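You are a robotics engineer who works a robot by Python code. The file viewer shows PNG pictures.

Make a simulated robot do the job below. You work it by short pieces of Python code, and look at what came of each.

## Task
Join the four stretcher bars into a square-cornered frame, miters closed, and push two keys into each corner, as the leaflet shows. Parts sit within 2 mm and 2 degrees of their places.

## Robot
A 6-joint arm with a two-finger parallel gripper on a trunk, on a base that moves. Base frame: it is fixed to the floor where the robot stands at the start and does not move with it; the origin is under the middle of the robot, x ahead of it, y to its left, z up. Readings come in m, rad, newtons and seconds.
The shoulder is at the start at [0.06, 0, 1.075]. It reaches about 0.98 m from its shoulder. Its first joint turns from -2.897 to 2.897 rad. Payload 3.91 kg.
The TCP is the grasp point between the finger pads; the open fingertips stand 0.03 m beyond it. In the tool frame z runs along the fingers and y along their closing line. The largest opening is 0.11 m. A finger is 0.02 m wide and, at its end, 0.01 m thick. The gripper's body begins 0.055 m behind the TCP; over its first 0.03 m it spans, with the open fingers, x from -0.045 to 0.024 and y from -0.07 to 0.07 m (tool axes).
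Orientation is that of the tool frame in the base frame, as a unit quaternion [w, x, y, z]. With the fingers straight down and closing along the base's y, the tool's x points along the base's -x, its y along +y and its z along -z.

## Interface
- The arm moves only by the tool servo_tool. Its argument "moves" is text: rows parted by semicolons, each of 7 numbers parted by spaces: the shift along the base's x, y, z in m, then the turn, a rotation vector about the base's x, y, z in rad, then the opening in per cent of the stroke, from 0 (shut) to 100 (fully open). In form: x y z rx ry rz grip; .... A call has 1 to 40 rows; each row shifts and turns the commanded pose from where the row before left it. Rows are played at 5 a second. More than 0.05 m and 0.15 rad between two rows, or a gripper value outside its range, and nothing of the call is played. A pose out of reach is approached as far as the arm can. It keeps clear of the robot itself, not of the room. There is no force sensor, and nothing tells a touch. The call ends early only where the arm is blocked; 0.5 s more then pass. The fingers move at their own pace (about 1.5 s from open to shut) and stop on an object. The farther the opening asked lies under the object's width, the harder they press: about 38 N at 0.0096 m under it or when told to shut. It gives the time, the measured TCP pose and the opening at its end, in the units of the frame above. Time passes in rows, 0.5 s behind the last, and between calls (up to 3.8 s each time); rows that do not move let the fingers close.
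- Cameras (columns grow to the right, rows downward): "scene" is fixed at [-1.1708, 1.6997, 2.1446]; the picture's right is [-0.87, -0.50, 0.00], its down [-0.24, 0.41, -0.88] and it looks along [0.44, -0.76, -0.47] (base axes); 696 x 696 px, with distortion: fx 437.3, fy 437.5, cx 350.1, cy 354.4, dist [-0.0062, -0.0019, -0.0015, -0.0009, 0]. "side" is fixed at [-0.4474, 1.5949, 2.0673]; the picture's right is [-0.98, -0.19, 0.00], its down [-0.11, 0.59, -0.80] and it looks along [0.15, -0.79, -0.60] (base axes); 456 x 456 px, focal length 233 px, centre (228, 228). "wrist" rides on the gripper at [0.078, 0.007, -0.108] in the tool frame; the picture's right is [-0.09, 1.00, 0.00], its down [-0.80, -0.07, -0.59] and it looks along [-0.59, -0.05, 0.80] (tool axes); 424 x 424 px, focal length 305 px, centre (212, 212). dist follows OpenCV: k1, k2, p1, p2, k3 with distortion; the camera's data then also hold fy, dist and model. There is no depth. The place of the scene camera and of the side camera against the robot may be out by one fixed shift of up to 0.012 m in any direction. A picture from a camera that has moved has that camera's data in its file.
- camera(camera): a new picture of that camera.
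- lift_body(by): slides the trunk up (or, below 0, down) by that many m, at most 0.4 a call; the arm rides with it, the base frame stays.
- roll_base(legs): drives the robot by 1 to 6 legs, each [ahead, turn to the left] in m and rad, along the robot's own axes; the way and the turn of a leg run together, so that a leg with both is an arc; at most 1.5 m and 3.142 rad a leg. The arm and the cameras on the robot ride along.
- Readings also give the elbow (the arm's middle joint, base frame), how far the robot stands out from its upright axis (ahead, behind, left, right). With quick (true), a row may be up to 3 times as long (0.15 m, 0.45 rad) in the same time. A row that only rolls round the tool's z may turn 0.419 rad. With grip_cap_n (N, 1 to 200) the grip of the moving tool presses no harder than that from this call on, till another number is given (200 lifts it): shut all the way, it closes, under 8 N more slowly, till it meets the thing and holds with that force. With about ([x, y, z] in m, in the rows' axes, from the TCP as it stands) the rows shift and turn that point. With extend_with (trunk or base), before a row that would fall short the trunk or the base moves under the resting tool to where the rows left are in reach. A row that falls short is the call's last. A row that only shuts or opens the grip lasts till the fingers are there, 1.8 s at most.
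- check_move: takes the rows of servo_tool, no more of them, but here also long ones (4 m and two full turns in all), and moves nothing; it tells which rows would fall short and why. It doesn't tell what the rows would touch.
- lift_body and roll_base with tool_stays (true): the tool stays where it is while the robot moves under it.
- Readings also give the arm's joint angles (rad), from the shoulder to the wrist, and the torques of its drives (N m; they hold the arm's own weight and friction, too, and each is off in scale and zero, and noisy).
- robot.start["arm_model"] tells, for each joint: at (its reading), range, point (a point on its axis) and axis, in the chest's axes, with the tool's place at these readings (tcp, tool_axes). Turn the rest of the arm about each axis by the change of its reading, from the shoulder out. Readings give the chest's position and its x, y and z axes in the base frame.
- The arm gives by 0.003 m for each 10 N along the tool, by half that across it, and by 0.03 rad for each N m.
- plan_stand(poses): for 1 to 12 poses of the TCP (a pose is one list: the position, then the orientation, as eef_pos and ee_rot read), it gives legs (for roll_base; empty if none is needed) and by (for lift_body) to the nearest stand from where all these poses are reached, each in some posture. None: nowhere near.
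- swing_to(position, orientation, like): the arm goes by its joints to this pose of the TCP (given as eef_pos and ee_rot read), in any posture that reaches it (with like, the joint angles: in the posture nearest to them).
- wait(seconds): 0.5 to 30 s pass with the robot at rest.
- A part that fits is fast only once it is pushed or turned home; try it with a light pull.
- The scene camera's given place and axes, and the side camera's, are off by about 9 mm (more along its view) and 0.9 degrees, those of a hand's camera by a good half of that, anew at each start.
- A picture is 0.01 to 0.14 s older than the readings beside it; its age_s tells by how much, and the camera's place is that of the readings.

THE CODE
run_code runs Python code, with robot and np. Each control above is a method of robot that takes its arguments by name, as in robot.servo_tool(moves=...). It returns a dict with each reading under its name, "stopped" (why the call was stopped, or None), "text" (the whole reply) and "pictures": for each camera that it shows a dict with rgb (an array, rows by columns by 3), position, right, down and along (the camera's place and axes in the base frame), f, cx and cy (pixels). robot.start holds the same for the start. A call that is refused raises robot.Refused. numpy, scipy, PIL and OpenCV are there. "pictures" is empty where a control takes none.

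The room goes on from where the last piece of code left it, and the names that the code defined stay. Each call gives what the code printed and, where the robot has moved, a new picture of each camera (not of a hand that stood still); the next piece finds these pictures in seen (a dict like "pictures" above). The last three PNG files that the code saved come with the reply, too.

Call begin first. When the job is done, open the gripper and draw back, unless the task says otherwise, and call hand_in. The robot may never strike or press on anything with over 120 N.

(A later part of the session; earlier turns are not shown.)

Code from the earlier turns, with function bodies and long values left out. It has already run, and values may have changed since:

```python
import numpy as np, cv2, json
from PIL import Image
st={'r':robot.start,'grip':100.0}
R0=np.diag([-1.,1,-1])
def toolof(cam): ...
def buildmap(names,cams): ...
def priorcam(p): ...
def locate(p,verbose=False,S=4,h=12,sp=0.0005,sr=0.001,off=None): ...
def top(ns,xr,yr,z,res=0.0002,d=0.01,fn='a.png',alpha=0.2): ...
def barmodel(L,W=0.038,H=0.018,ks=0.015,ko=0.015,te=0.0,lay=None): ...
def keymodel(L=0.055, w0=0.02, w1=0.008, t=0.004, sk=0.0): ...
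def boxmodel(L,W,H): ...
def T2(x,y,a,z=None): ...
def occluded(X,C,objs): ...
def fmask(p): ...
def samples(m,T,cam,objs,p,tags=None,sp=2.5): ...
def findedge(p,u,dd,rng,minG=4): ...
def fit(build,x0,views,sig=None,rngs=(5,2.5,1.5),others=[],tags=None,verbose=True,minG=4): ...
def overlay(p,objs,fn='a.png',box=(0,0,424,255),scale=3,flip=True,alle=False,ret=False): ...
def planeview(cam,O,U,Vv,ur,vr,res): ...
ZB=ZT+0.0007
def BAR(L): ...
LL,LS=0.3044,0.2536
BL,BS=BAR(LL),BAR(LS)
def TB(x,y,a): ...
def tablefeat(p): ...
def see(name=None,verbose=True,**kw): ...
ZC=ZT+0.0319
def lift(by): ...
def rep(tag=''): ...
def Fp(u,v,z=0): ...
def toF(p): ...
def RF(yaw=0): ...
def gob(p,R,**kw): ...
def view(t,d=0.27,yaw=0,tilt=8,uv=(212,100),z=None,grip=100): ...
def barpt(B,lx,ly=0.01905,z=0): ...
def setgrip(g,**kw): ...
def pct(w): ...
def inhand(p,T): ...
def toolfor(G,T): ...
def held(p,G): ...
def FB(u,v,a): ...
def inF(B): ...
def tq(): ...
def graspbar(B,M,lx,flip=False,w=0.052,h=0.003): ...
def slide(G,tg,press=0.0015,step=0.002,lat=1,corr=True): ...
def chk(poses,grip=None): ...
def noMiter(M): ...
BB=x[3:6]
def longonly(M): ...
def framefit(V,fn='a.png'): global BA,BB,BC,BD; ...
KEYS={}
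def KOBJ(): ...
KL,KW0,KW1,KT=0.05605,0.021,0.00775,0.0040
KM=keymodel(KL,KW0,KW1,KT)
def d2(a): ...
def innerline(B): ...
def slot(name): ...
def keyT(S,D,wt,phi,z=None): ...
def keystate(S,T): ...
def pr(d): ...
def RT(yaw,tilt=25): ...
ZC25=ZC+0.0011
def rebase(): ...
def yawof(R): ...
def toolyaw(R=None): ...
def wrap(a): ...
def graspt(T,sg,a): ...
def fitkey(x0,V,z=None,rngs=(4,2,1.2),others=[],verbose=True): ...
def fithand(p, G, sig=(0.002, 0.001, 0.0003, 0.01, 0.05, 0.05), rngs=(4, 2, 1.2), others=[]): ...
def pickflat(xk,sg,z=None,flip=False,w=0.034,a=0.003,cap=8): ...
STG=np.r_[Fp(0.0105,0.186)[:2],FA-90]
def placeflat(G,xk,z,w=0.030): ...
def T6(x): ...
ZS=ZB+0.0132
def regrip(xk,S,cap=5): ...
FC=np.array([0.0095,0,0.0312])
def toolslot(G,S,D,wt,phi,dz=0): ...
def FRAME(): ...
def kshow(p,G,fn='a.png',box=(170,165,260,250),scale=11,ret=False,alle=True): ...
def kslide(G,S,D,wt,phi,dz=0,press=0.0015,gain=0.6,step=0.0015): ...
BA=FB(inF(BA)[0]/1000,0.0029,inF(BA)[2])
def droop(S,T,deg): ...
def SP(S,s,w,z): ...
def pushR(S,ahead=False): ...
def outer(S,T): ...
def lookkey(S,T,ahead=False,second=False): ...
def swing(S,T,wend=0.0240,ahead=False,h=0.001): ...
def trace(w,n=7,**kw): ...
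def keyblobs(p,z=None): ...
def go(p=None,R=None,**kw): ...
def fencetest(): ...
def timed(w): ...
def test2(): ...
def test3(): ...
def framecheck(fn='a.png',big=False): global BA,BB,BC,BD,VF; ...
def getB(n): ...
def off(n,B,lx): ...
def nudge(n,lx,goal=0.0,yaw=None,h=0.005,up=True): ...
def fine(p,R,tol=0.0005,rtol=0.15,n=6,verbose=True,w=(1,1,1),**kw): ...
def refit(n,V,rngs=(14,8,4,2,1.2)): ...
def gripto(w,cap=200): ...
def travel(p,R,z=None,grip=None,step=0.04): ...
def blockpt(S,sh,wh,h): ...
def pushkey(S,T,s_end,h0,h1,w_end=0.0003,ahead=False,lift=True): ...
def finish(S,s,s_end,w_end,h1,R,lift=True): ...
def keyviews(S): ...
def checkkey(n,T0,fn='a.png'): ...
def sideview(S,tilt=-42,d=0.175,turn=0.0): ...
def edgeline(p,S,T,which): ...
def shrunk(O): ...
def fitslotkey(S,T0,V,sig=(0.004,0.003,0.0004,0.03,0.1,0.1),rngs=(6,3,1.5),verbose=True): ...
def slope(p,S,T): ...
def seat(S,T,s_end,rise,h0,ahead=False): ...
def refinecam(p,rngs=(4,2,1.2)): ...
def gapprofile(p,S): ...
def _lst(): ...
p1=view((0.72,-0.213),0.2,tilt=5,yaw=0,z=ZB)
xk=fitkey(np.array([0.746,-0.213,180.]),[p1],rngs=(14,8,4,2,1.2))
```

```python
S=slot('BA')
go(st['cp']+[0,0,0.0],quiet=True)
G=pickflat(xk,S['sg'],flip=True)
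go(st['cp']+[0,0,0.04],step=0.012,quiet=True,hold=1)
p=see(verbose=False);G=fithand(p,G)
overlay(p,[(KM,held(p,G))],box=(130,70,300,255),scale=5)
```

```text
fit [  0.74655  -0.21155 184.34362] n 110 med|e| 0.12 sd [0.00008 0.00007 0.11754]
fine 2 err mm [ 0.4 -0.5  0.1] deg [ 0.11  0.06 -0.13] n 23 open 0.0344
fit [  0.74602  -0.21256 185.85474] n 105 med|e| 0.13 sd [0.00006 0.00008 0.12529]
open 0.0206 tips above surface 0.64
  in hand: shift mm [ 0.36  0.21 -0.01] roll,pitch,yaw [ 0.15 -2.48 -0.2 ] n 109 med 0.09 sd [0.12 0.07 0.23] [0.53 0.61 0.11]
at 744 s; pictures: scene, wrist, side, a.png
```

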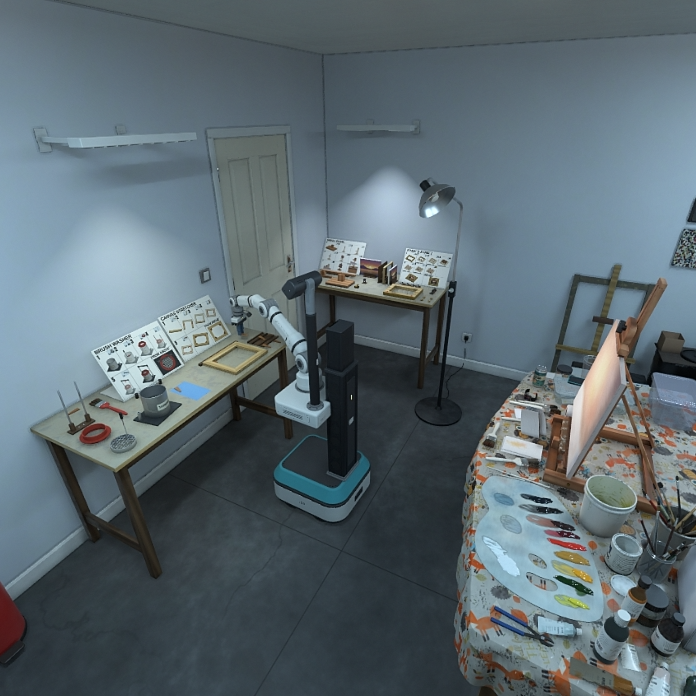

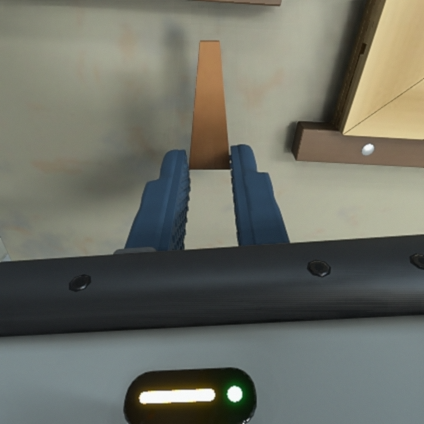

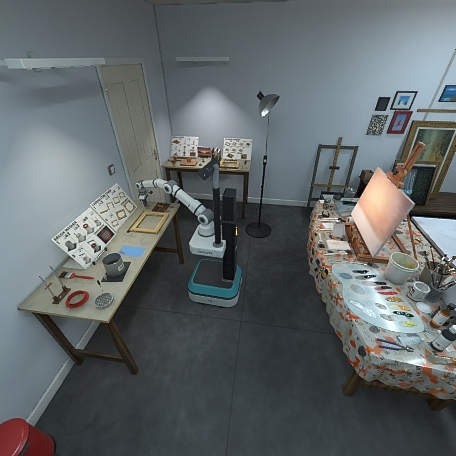

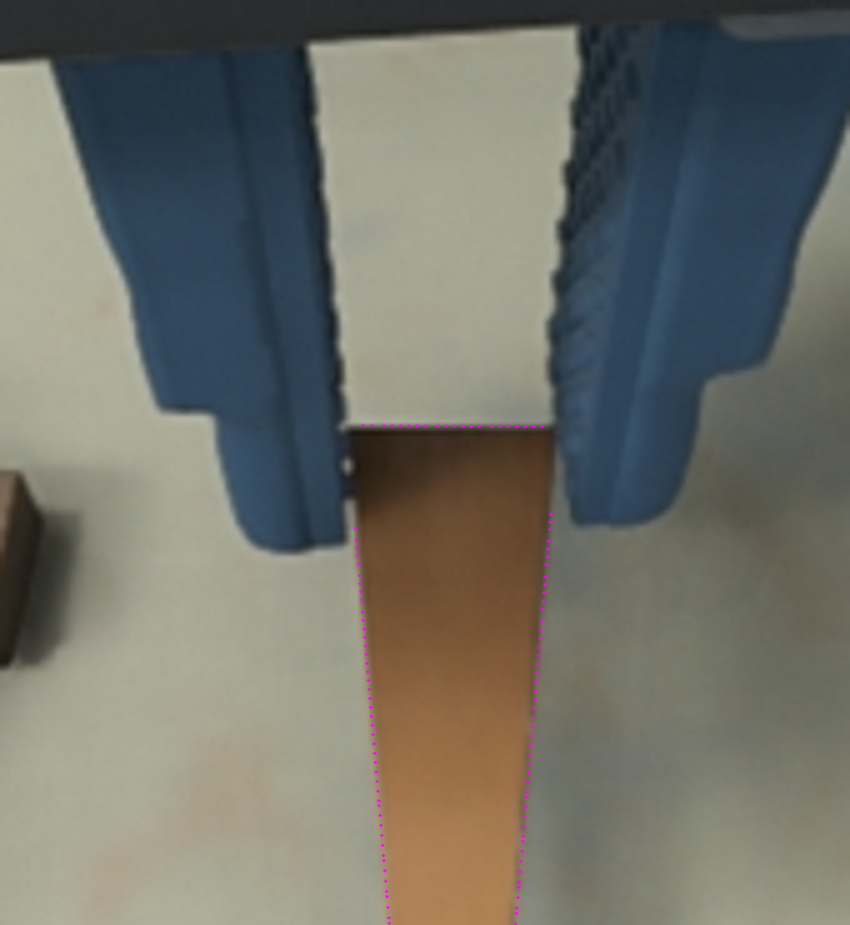

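```python
placeflat(G,STG,ZS)
p=see(verbose=False);xs=fitkey(STG,[p],ZS,others=[(BL,TB(*BA))]);print(inF(xs),inF(STG))
overlay(p,[(KM,T2(*xs,ZS))]+FRAME())
```

```text
fine 1 err mm [-0.47  0.69 -0.04] deg [-0.11 -0.17  0.1 ] n 25 open 0.0206
fit [  0.72435   0.19452 -87.303  ] n 106 med|e| 0.16 sd [0.00007 0.00008 0.11402]
[  9.81 186.28 -90.07] [ 10.5 186.  -90. ]
at 754 s; pictures: scene, wrist, side, a.png
```

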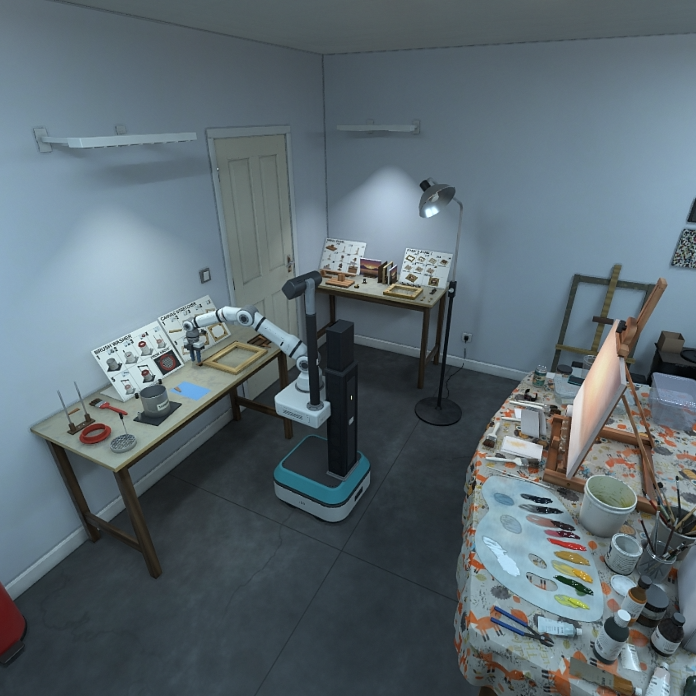

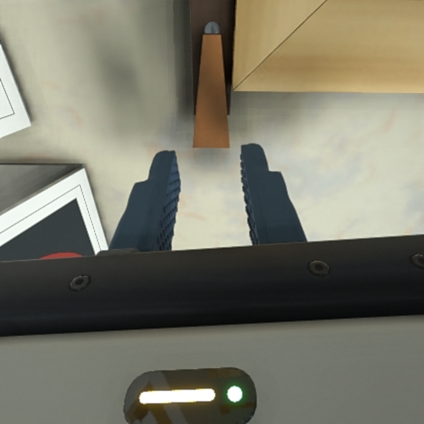

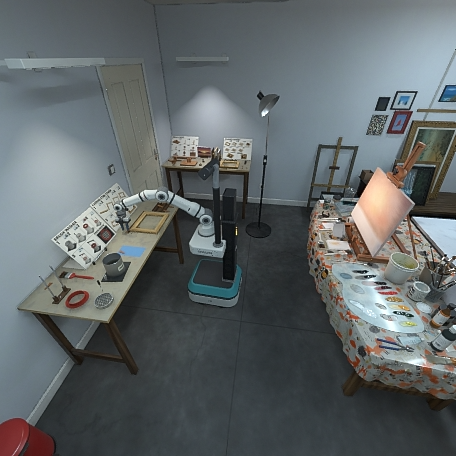

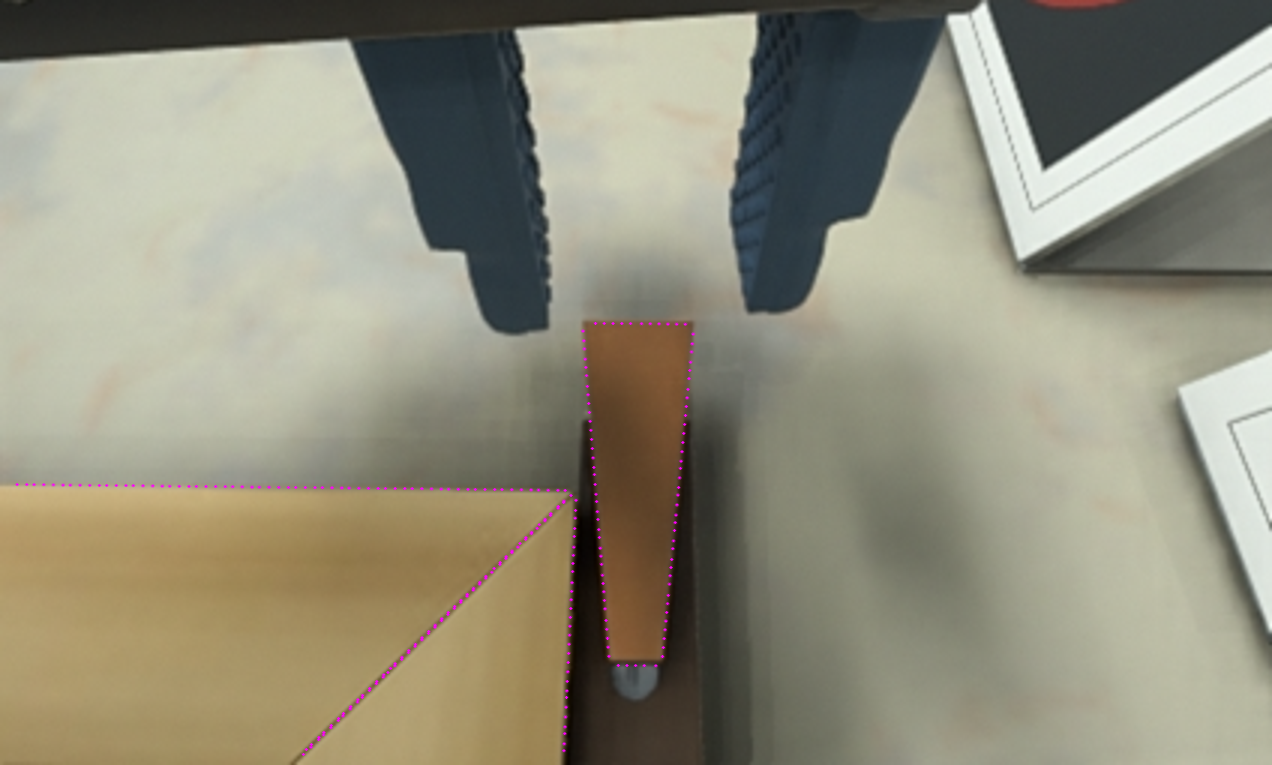

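```python
def regrip(xk,S,cap=5,a=-0.0118):
    sg=S['sg'];zt=ZC25+(ZS+KT/2-ZB)-S['h']
    def tgt(xk):
        c,yaw=graspt(T2(*xk,ZS),sg,a);return np.r_[c[:2],zt],RT(yaw)
    c,R=tgt(xk)
    travel(c+[0,0,0.04],R,grip=pct(0.032),z=ZC+0.045)
    p=fine(c+[0,0,0.018],R,tol=0.001,rtol=0.3,n=2,verbose=False)
    xk=fitkey(xk,[p],ZS,others=[(BL,TB(*BA))]);c,R=tgt(xk)
    p=fine(c,R,tol=0.00025,rtol=0.3,n=12,w=(0.3,0.3,1),step=0.006)
    setgrip(0,grip_cap_n=cap);o=setgrip(0);st['tight']=False
    p=see(verbose=False);x=fitkey(xk,[p],ZS);print('open',o,'height error %.2f'%((p['t'][2]-zt)*1000),'n',p['nm'],p['sd'].round(2),'moved',inF(x)-inF(xk))
    G=inhand(p,T2(*x,ZS));st['pg']=p
    return G
G=regrip(xs,S)
go(st['cp']+[0,0,0.035],step=0.01,quiet=True,hold=1)
p=see(verbose=False);G0=G;G=fithand(p,G)
kshow(p,G,box=(160,140,270,250),scale=7)
```

```text
fit [  0.72435   0.19446 -87.16522] n 52 med|e| 0.08 sd [0.0001  0.00027 0.19939]
fine 1 err mm [-0.09 -0.47 -0.21] deg [-0.01  0.04  0.16] n 62 open 0.0322
fit [  0.72416   0.19305 -87.0176 ] n 42 med|e| 0.10 sd [0.00015 0.00038 0.26436]
open 0.0204 height error -0.52 n 67 [0.04 0.06 0.07] moved [-0.26 -1.4   0.15]
  in hand: shift mm [-1.14 -0.01 -0.02] roll,pitch,yaw [ 0.05 -0.88 -0.05] n 48 med 0.08 sd [0.43 0.12 0.28] [0.56 0.26 0.27]
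at 768 s; pictures: scene, wrist, side, a.png
```

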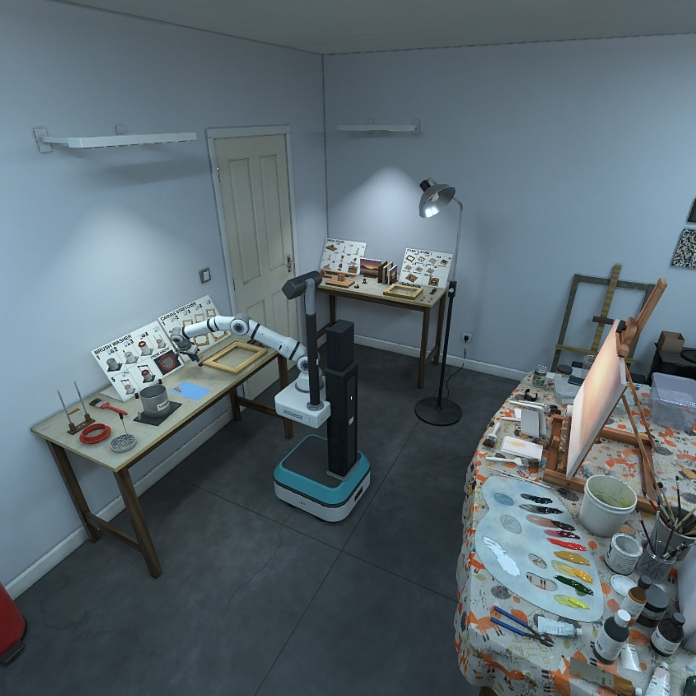

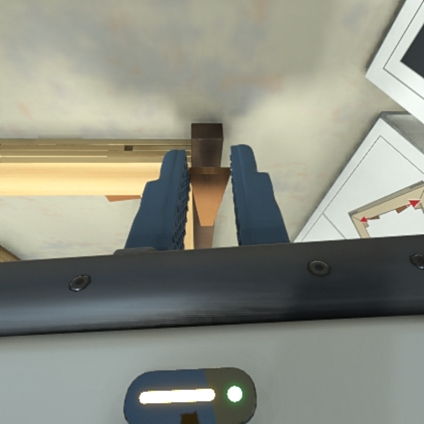

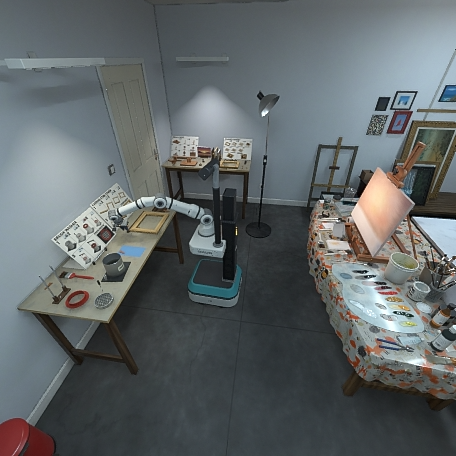

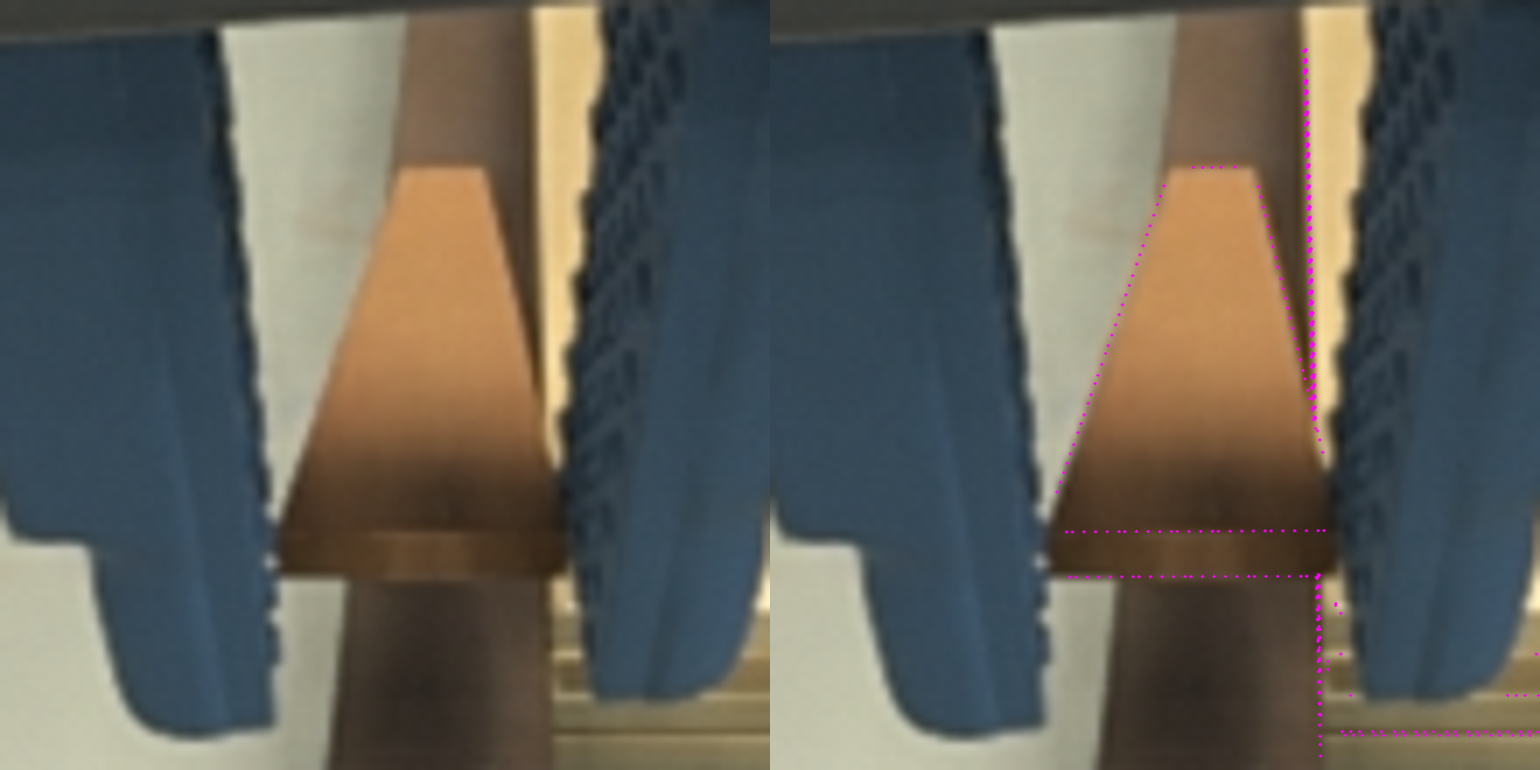

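```python
t,R=toolslot(G,S,-0.012,0.002,15);print(t,toolyaw(R),pr(keystate(S,(R@G[0],t+R@G[1]))))
travel(t+[0,0,0.05],R,z=ZC+0.06,step=0.03)
p=fine(t+[0,0,0.025],R,tol=0.001,rtol=0.3,n=3)
G=fithand(p,G,others=[])
t,R=toolslot(G,S,-0.012,0.002,15)
p=fine(t+[0,0,0.002],R,tol=0.0007,rtol=0.3,n=4,step=0.006)
G=fithand(p,G);print(pr(keystate(S,held(p,G))))
kshow(p,G,box=(160,140,270,250),scale=7)
```

```text
[ 0.6147 -0.0793  0.8514] -12.254074773821023 D -12.00 wt 2.00 sh 66.52 wh 16.61 phi 15.00 ztip -0.02 zhead 0.24 pitch -0.27 roll 0.00
fine 3 err mm [ 0.27  0.65 -0.29] deg [-0.09 -0.09 -0.17] n 43 open 0.0204
  in hand: shift mm [-0.31  0.11 -0.03] roll,pitch,yaw [-0.07  0.17 -0.09] n 54 med 0.07 sd [0.4  0.11 0.28] [0.48 0.24 0.24]
fine 3 err mm [-0.49 -0.13 -0.12] deg [-0.12 -0.01  0.22] n 43 open 0.0204
  in hand: shift mm [ 0.07 -0.09 -0.04] roll,pitch,yaw [ 0.   -0.25  0.23] n 51 med 0.05 sd [0.4  0.11 0.28] [0.49 0.25 0.24]
D -12.26 wt 2.16 sh 66.89 wh 16.34 phi 14.55 ztip 2.10 zhead 2.08 pitch 0.02 roll -0.15
at 775 s; pictures: scene, wrist, side, a.png
```

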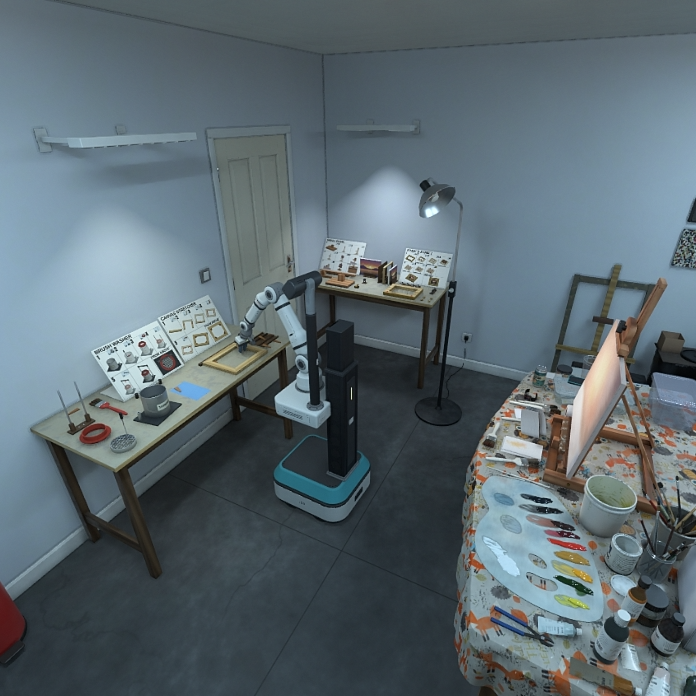

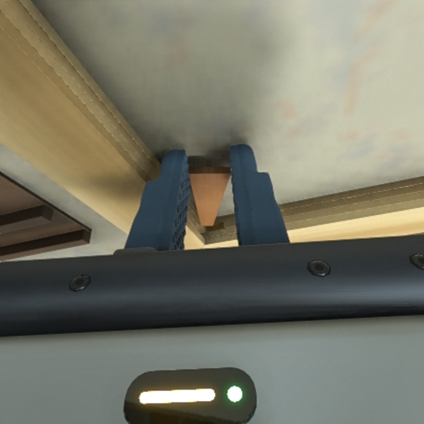

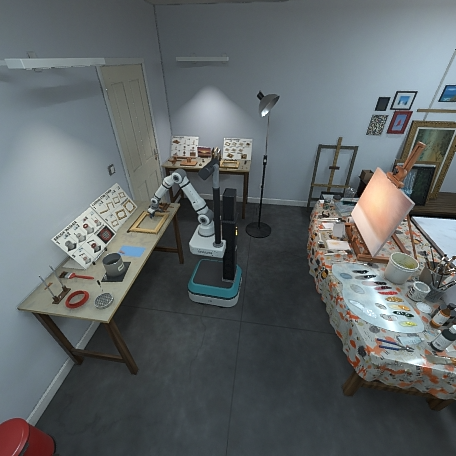

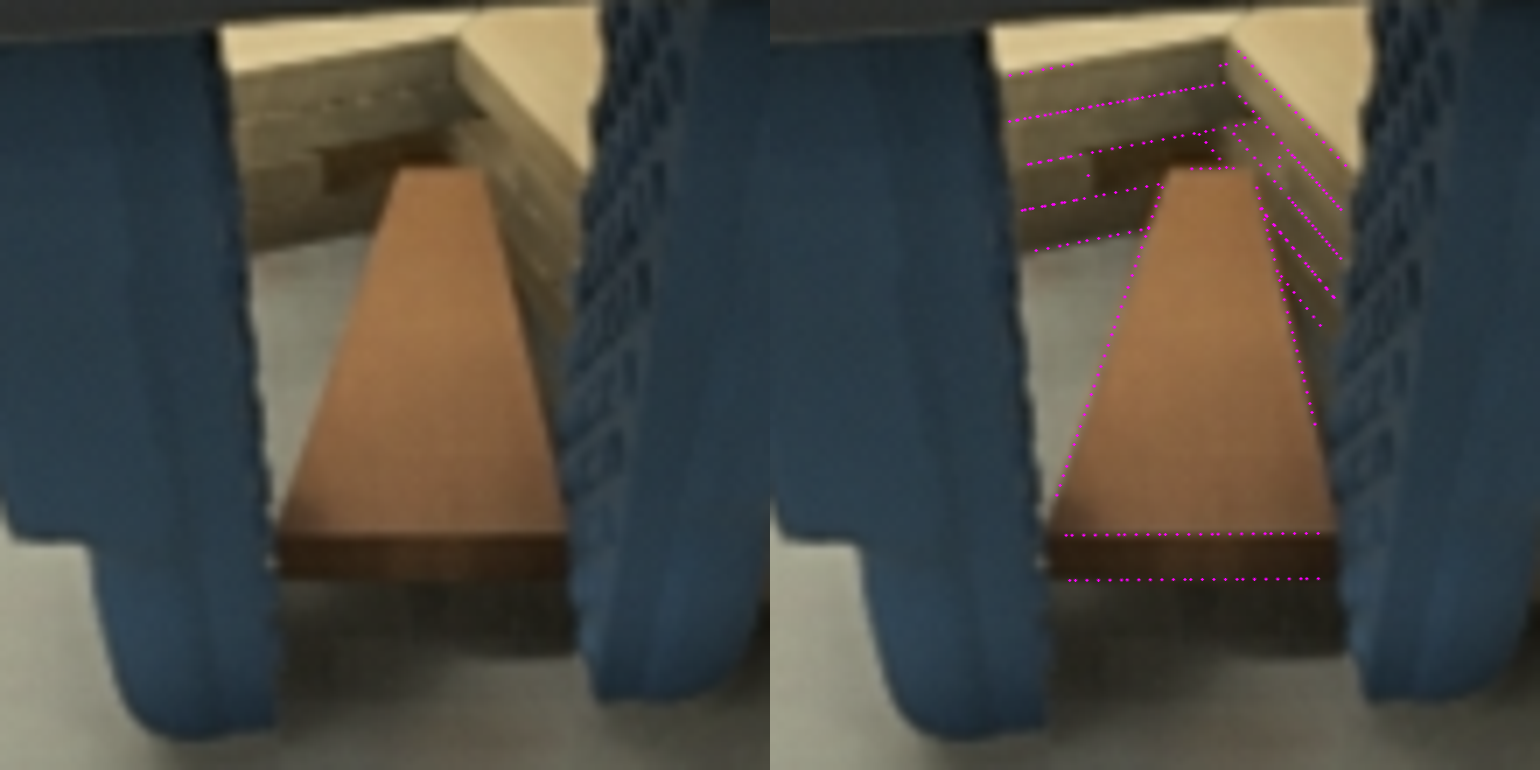

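```python
for D in (-0.010,-0.006,-0.0035):
    p,ks=kslide(G,S,D,0.0013,14.8,dz=-0.0002,press=0.0017)
G=fithand(p,G);print(pr(keystate(S,held(p,G))),tq())
kshow(p,G,box=(180,200,250,250),scale=11)
```

```text
aim D -10.0: D -11.73 wt 1.55 sh 66.37 wh 15.67 phi 14.49 ztip 0.45 zhead 0.49 pitch -0.04 roll -0.09 | tips 0.30 n 41 rot [-0.11 -0.31  0.31]
aim D -6.0: D -8.35 wt 1.45 sh 62.87 wh 16.01 phi 14.96 ztip 0.15 zhead 0.52 pitch -0.38 roll -0.39 | tips 0.38 n 42 rot [-0.28  0.1  -0.15]
aim D -3.5: D -5.20 wt 1.52 sh 59.70 wh 16.19 phi 15.07 ztip -0.29 zhead 0.55 pitch -0.86 roll -0.18 | tips 0.48 n 41 rot [ 0.07  0.49 -0.27]
  in hand: shift mm [ 0.06  0.   -0.04] roll,pitch,yaw [0.06 0.   0.02] n 53 med 0.05 sd [0.4  0.1  0.28] [0.48 0.24 0.23]
D -5.14 wt 1.52 sh 59.64 wh 16.17 phi 15.05 ztip -0.34 zhead 0.51 pitch -0.86 roll -0.12 [ -0.37 -20.05  -6.11   0.18  -0.21  -0.09]
at 778 s; pictures: scene, wrist, side, a.png
```

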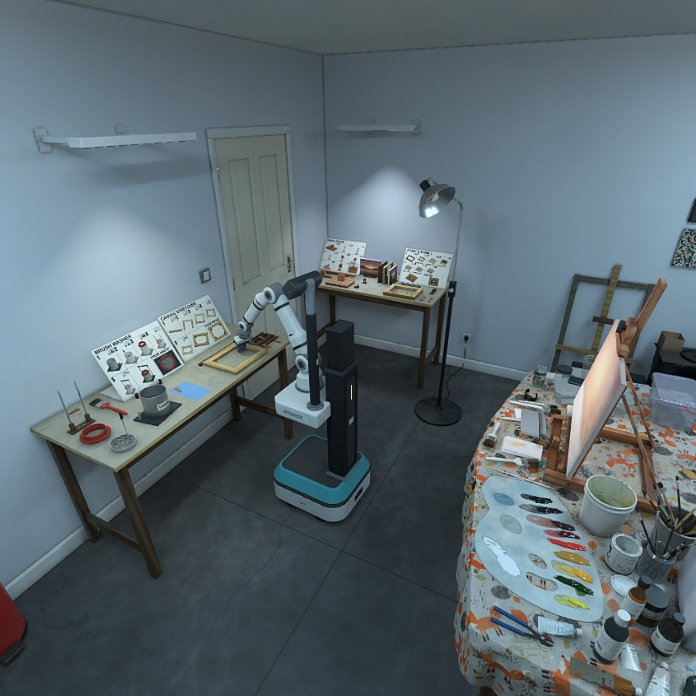

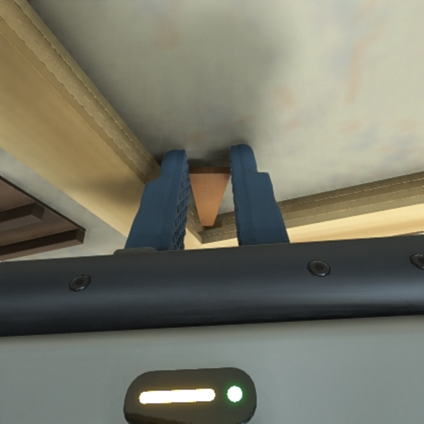

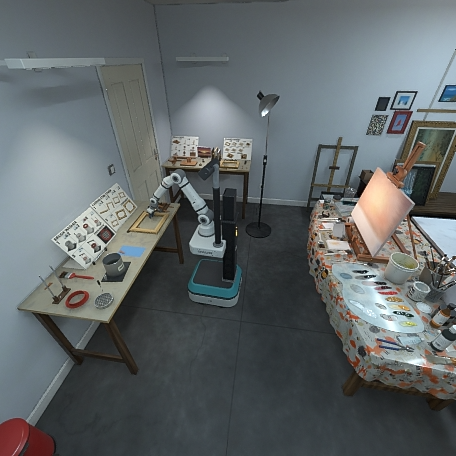

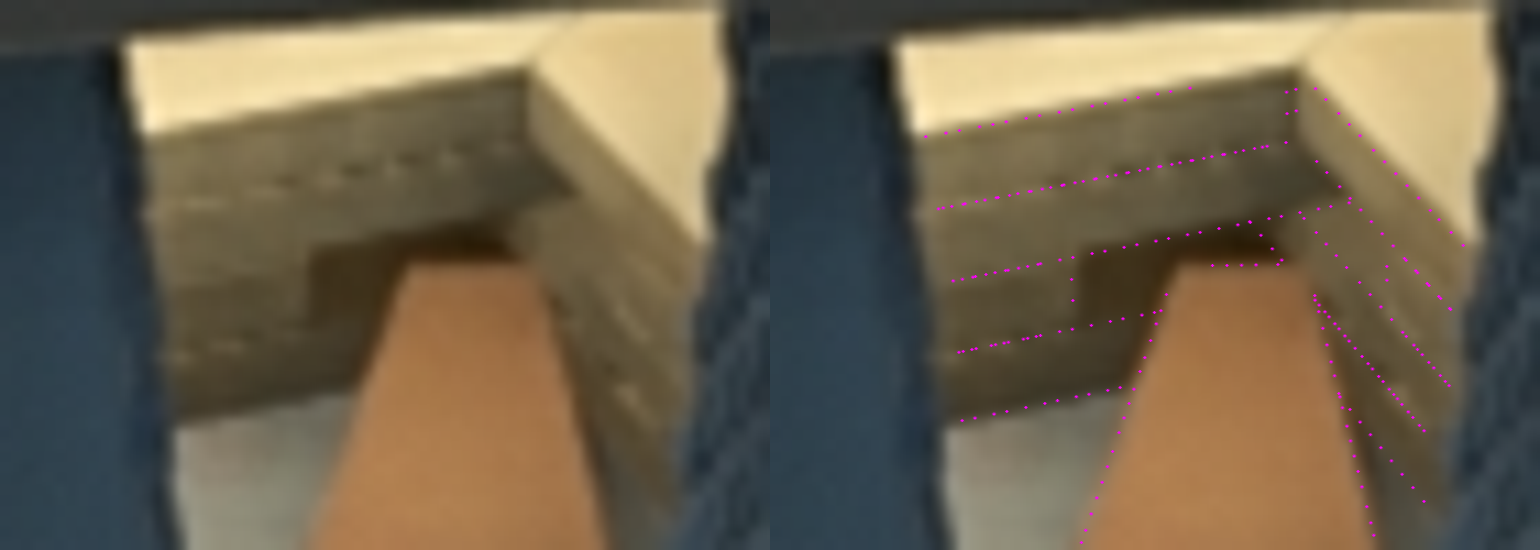

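```python
for D in (-0.0018,0.001):
    p,ks=kslide(G,S,D,0.0012,14.8,dz=-0.0003,press=0.0015)
G2=fithand(p,G,others=FRAME()[:1]);print(pr(keystate(S,held(p,G2))),tq())
kshow(p,G,box=(180,200,250,250),scale=11)
```

```text
aim D -1.8: D -4.05 wt 0.87 sh 58.56 wh 15.50 phi 15.02 ztip 0.21 zhead 0.63 pitch -0.42 roll 0.25 | tips 0.53 n 37 rot [ 0.26 -0.1  -0.22]
aim D 1.0: D -0.50 wt 1.02 sh 55.16 wh 15.07 phi 14.42 ztip 0.22 zhead 0.45 pitch -0.24 roll 0.05 | tips 0.33 n 38 rot [ 0.01 -0.2   0.38]
  in hand: shift mm [ 0.03 -0.   -0.03] roll,pitch,yaw [0.01 0.04 0.04] n 50 med 0.04 sd [0.41 0.11 0.28] [0.48 0.35 0.24]
D -0.46 wt 1.04 sh 55.13 wh 15.06 phi 14.37 ztip 0.15 zhead 0.42 pitch -0.28 roll 0.06 [ -0.19 -18.39  -5.47   0.01  -0.15   0.05]
at 779 s; pictures: scene, wrist, side, a.png
```

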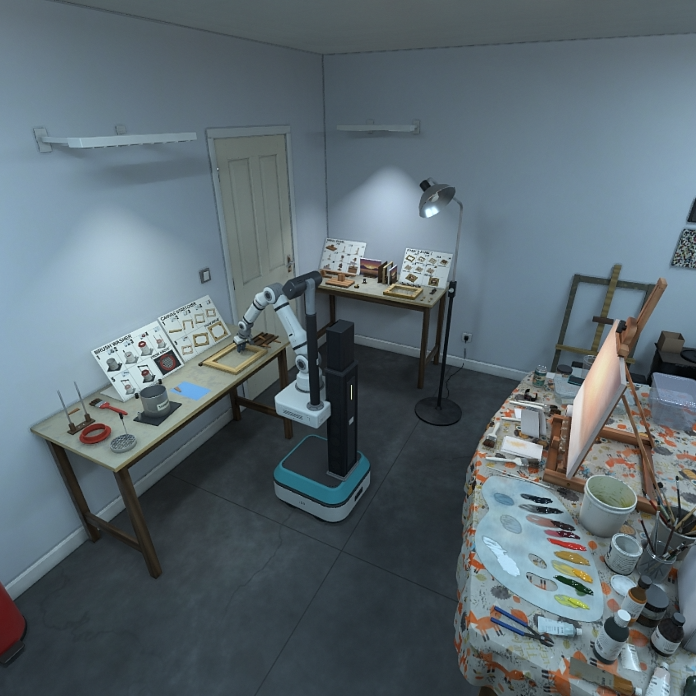

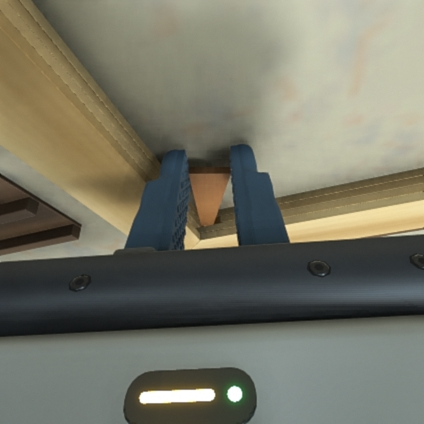

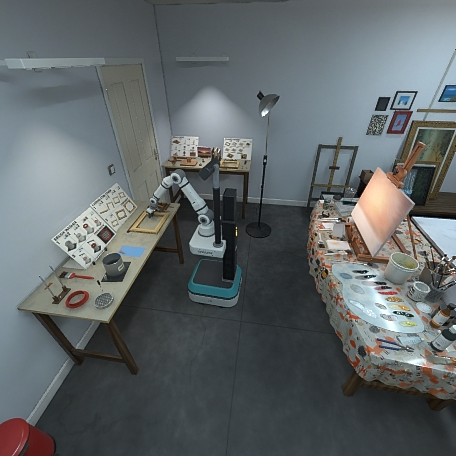

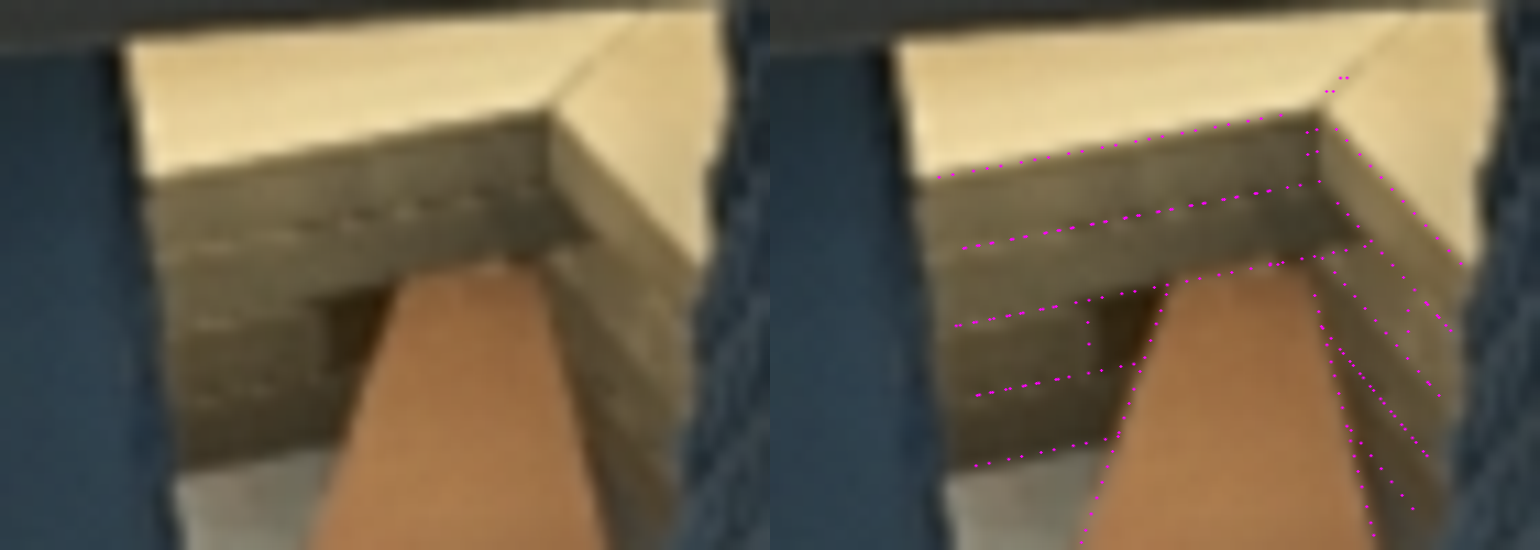

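```python
for D in (0.004,0.007,0.0086):
    p,ks=kslide(G,S,D,0.0008,14.8,dz=-0.0003,press=0.0015)
    if ks['D']>6.6: break
kshow(p,G,box=(160,140,270,250),scale=7);print(st['r']['opening'],tq())
```

```text
aim D 4.0: D 2.61 wt 1.19 sh 51.93 wh 15.69 phi 14.89 ztip 0.23 zhead 0.55 pitch -0.33 roll -0.07 | tips 0.44 n 37 rot [-0.07 -0.08 -0.09]
aim D 7.0: D 4.24 wt 1.15 sh 50.34 wh 15.54 phi 14.77 ztip 0.19 zhead 0.62 pitch -0.44 roll -0.09 | tips 0.54 n 36 rot [-0.05  0.03  0.03]
aim D 8.6: D 6.85 wt 0.63 sh 47.72 wh 15.03 phi 14.78 ztip 0.07 zhead 0.51 pitch -0.45 roll -0.15 | tips 0.43 n 35 rot [-0.1   0.06  0.02]
0.0204 [ -0.01 -19.75  -6.51  -0.07  -0.37  -0.03]
at 782 s; pictures: scene, wrist, side, a.png
```

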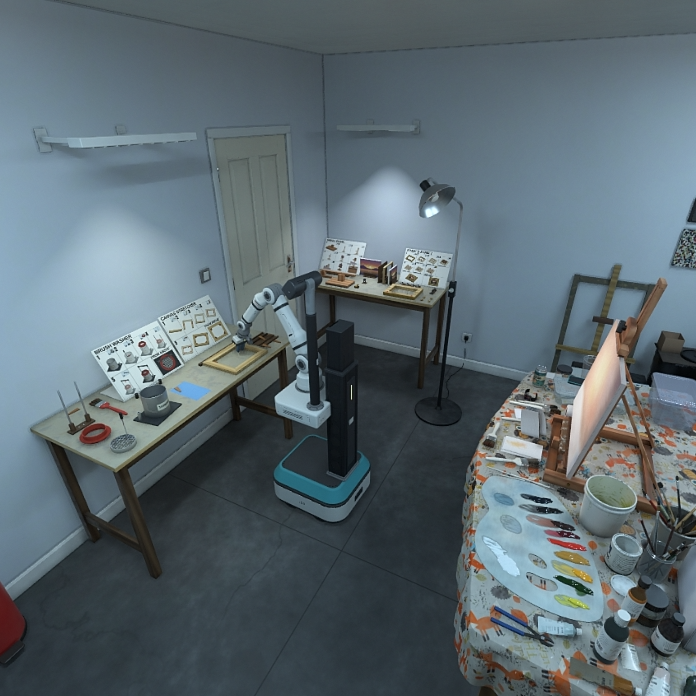

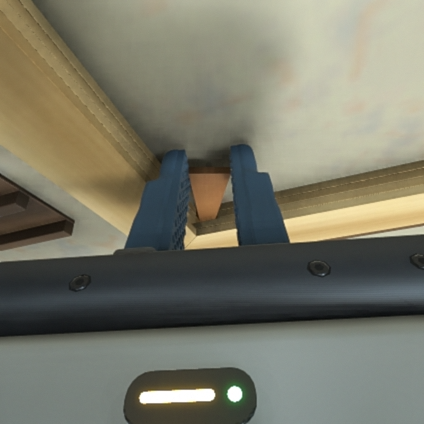

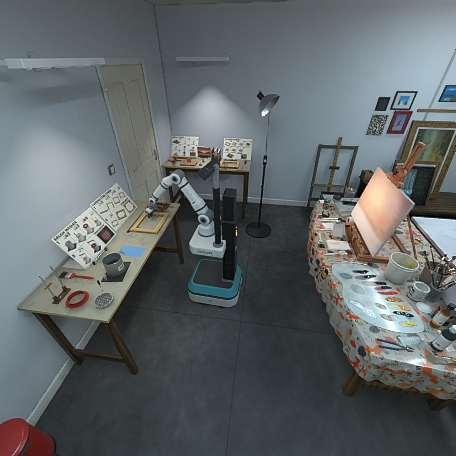

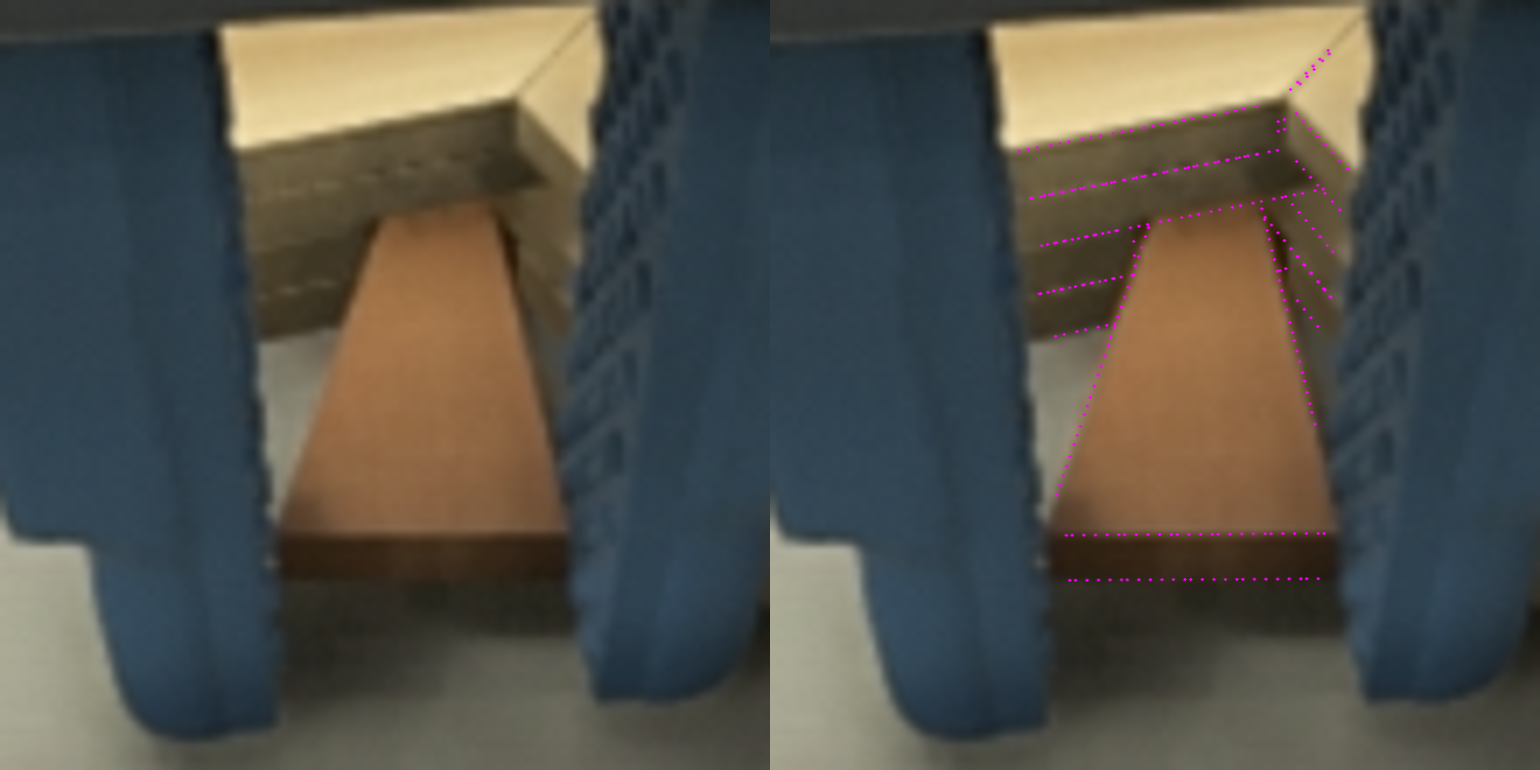

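```python
def letgo(S,G,p):
    Tk=held(p,G);o=st['r']['opening']
    print('open',setgrip(pct(o+0.0056)))
    go(st['cp']+[0,0,0.003],step=0.0015,quiet=True);go(st['cp']+[0,0,0.028],step=0.01,quiet=True,hold=1)
    p=see(verbose=False);T=fitslotkey(S,droop(S,Tk,6),[p])
    return p,T
p,Tk=letgo(S,G,p)
a=overlay(p,[],box=(150,90,270,220),scale=6,ret=True);b=overlay(p,[(KM,Tk)]+FRAME(),box=(150,90,270,220),scale=6,ret=True)
Image.fromarray(np.hstack([np.array(a),np.array(b)])).save('a.png')
```

```text
open 0.0276
BA D 6.87 wt 0.67 sh 46.83 wh 16.71 phi 16.63 ztip 0.44 zhead -6.18 pitch 6.78 roll 0.62 | n 63 med 0.05 sd [0.84 0.13 0.35] [1.05 1.19 0.21]
at 786 s; pictures: scene, wrist, side, a.png
```

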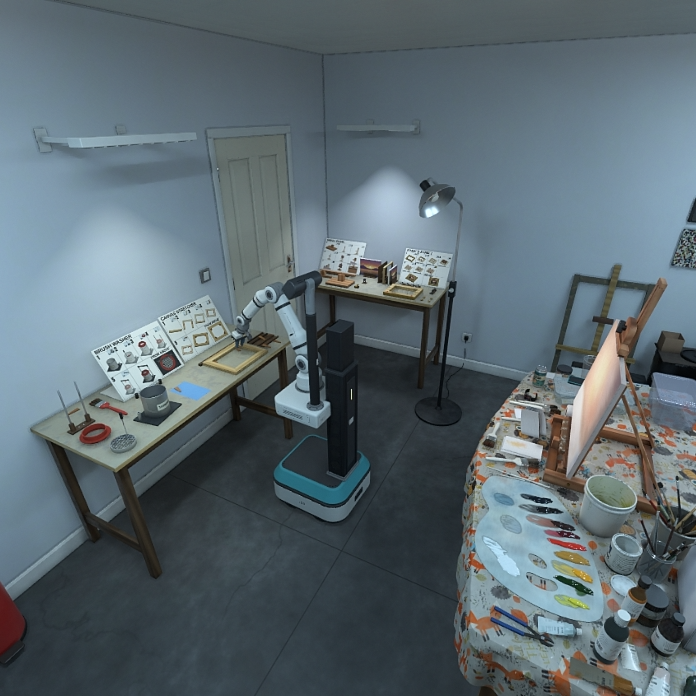

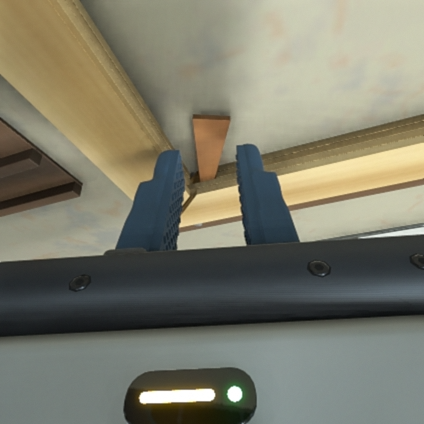

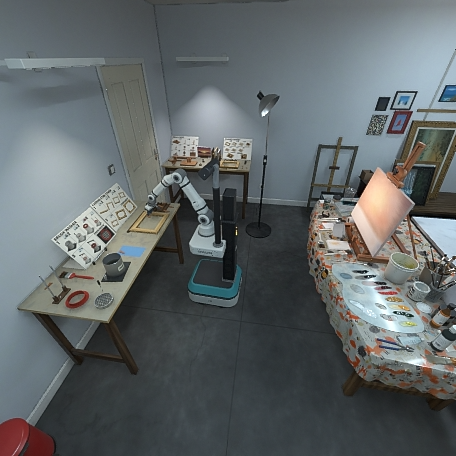

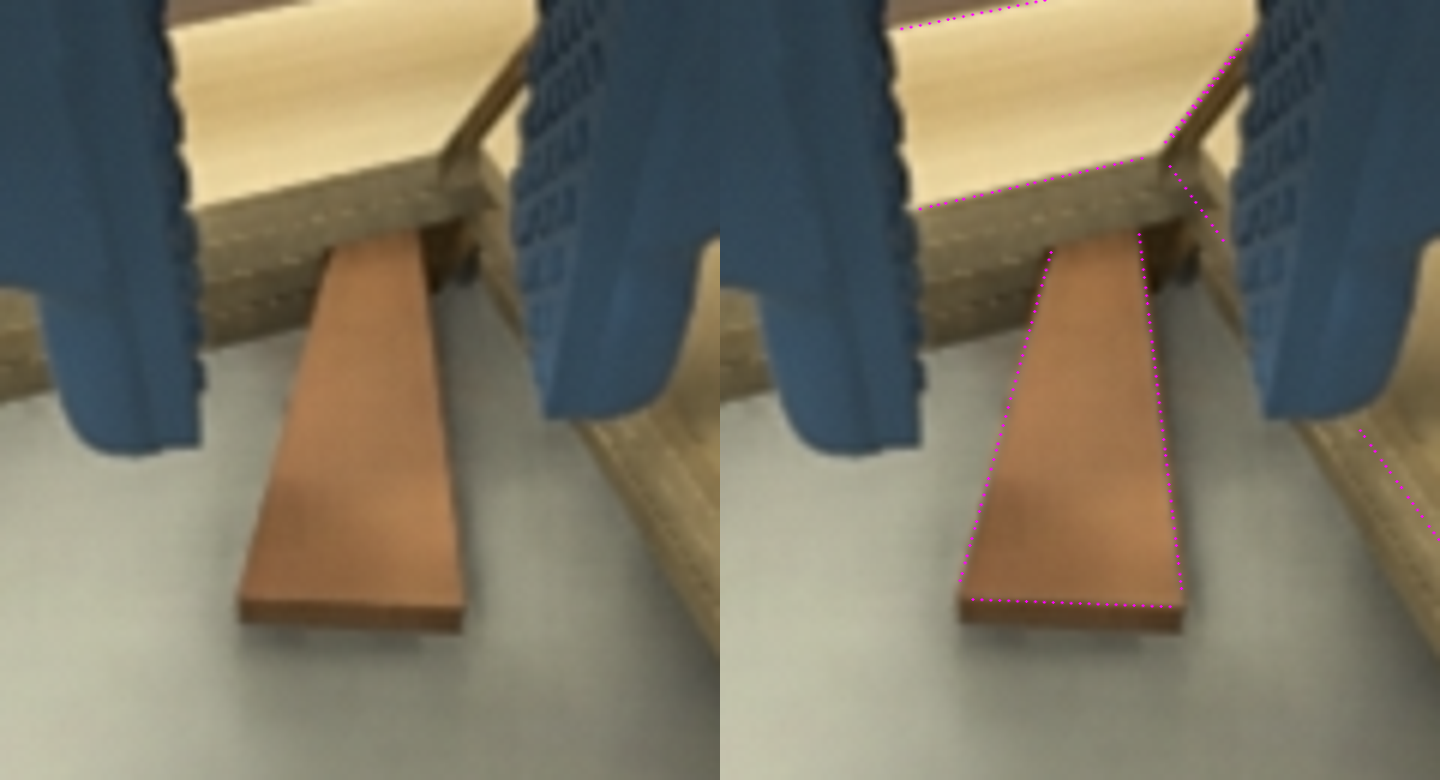

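```python
go(st['cp']+[0,0,0.03],quiet=True)
KEYS['BA']=Tk
framecheck(big=True)
print([round(off('B',BB,lx),2) for lx in (-LS/2,0,LS/2)], barpt(BB,LS/2,0).round(3))
```

```text
A [-0.36  2.9  89.97] B [-127.4  -152.74   -1.28] C [-127.24  155.4   179.88] D [-253.99    2.94  -90.13] size 253.63 308.14
[0.21, 3.04, 5.88] [ 0.73  -0.147  0.   ]
at 794 s; pictures: scene, wrist, side, a.png
```

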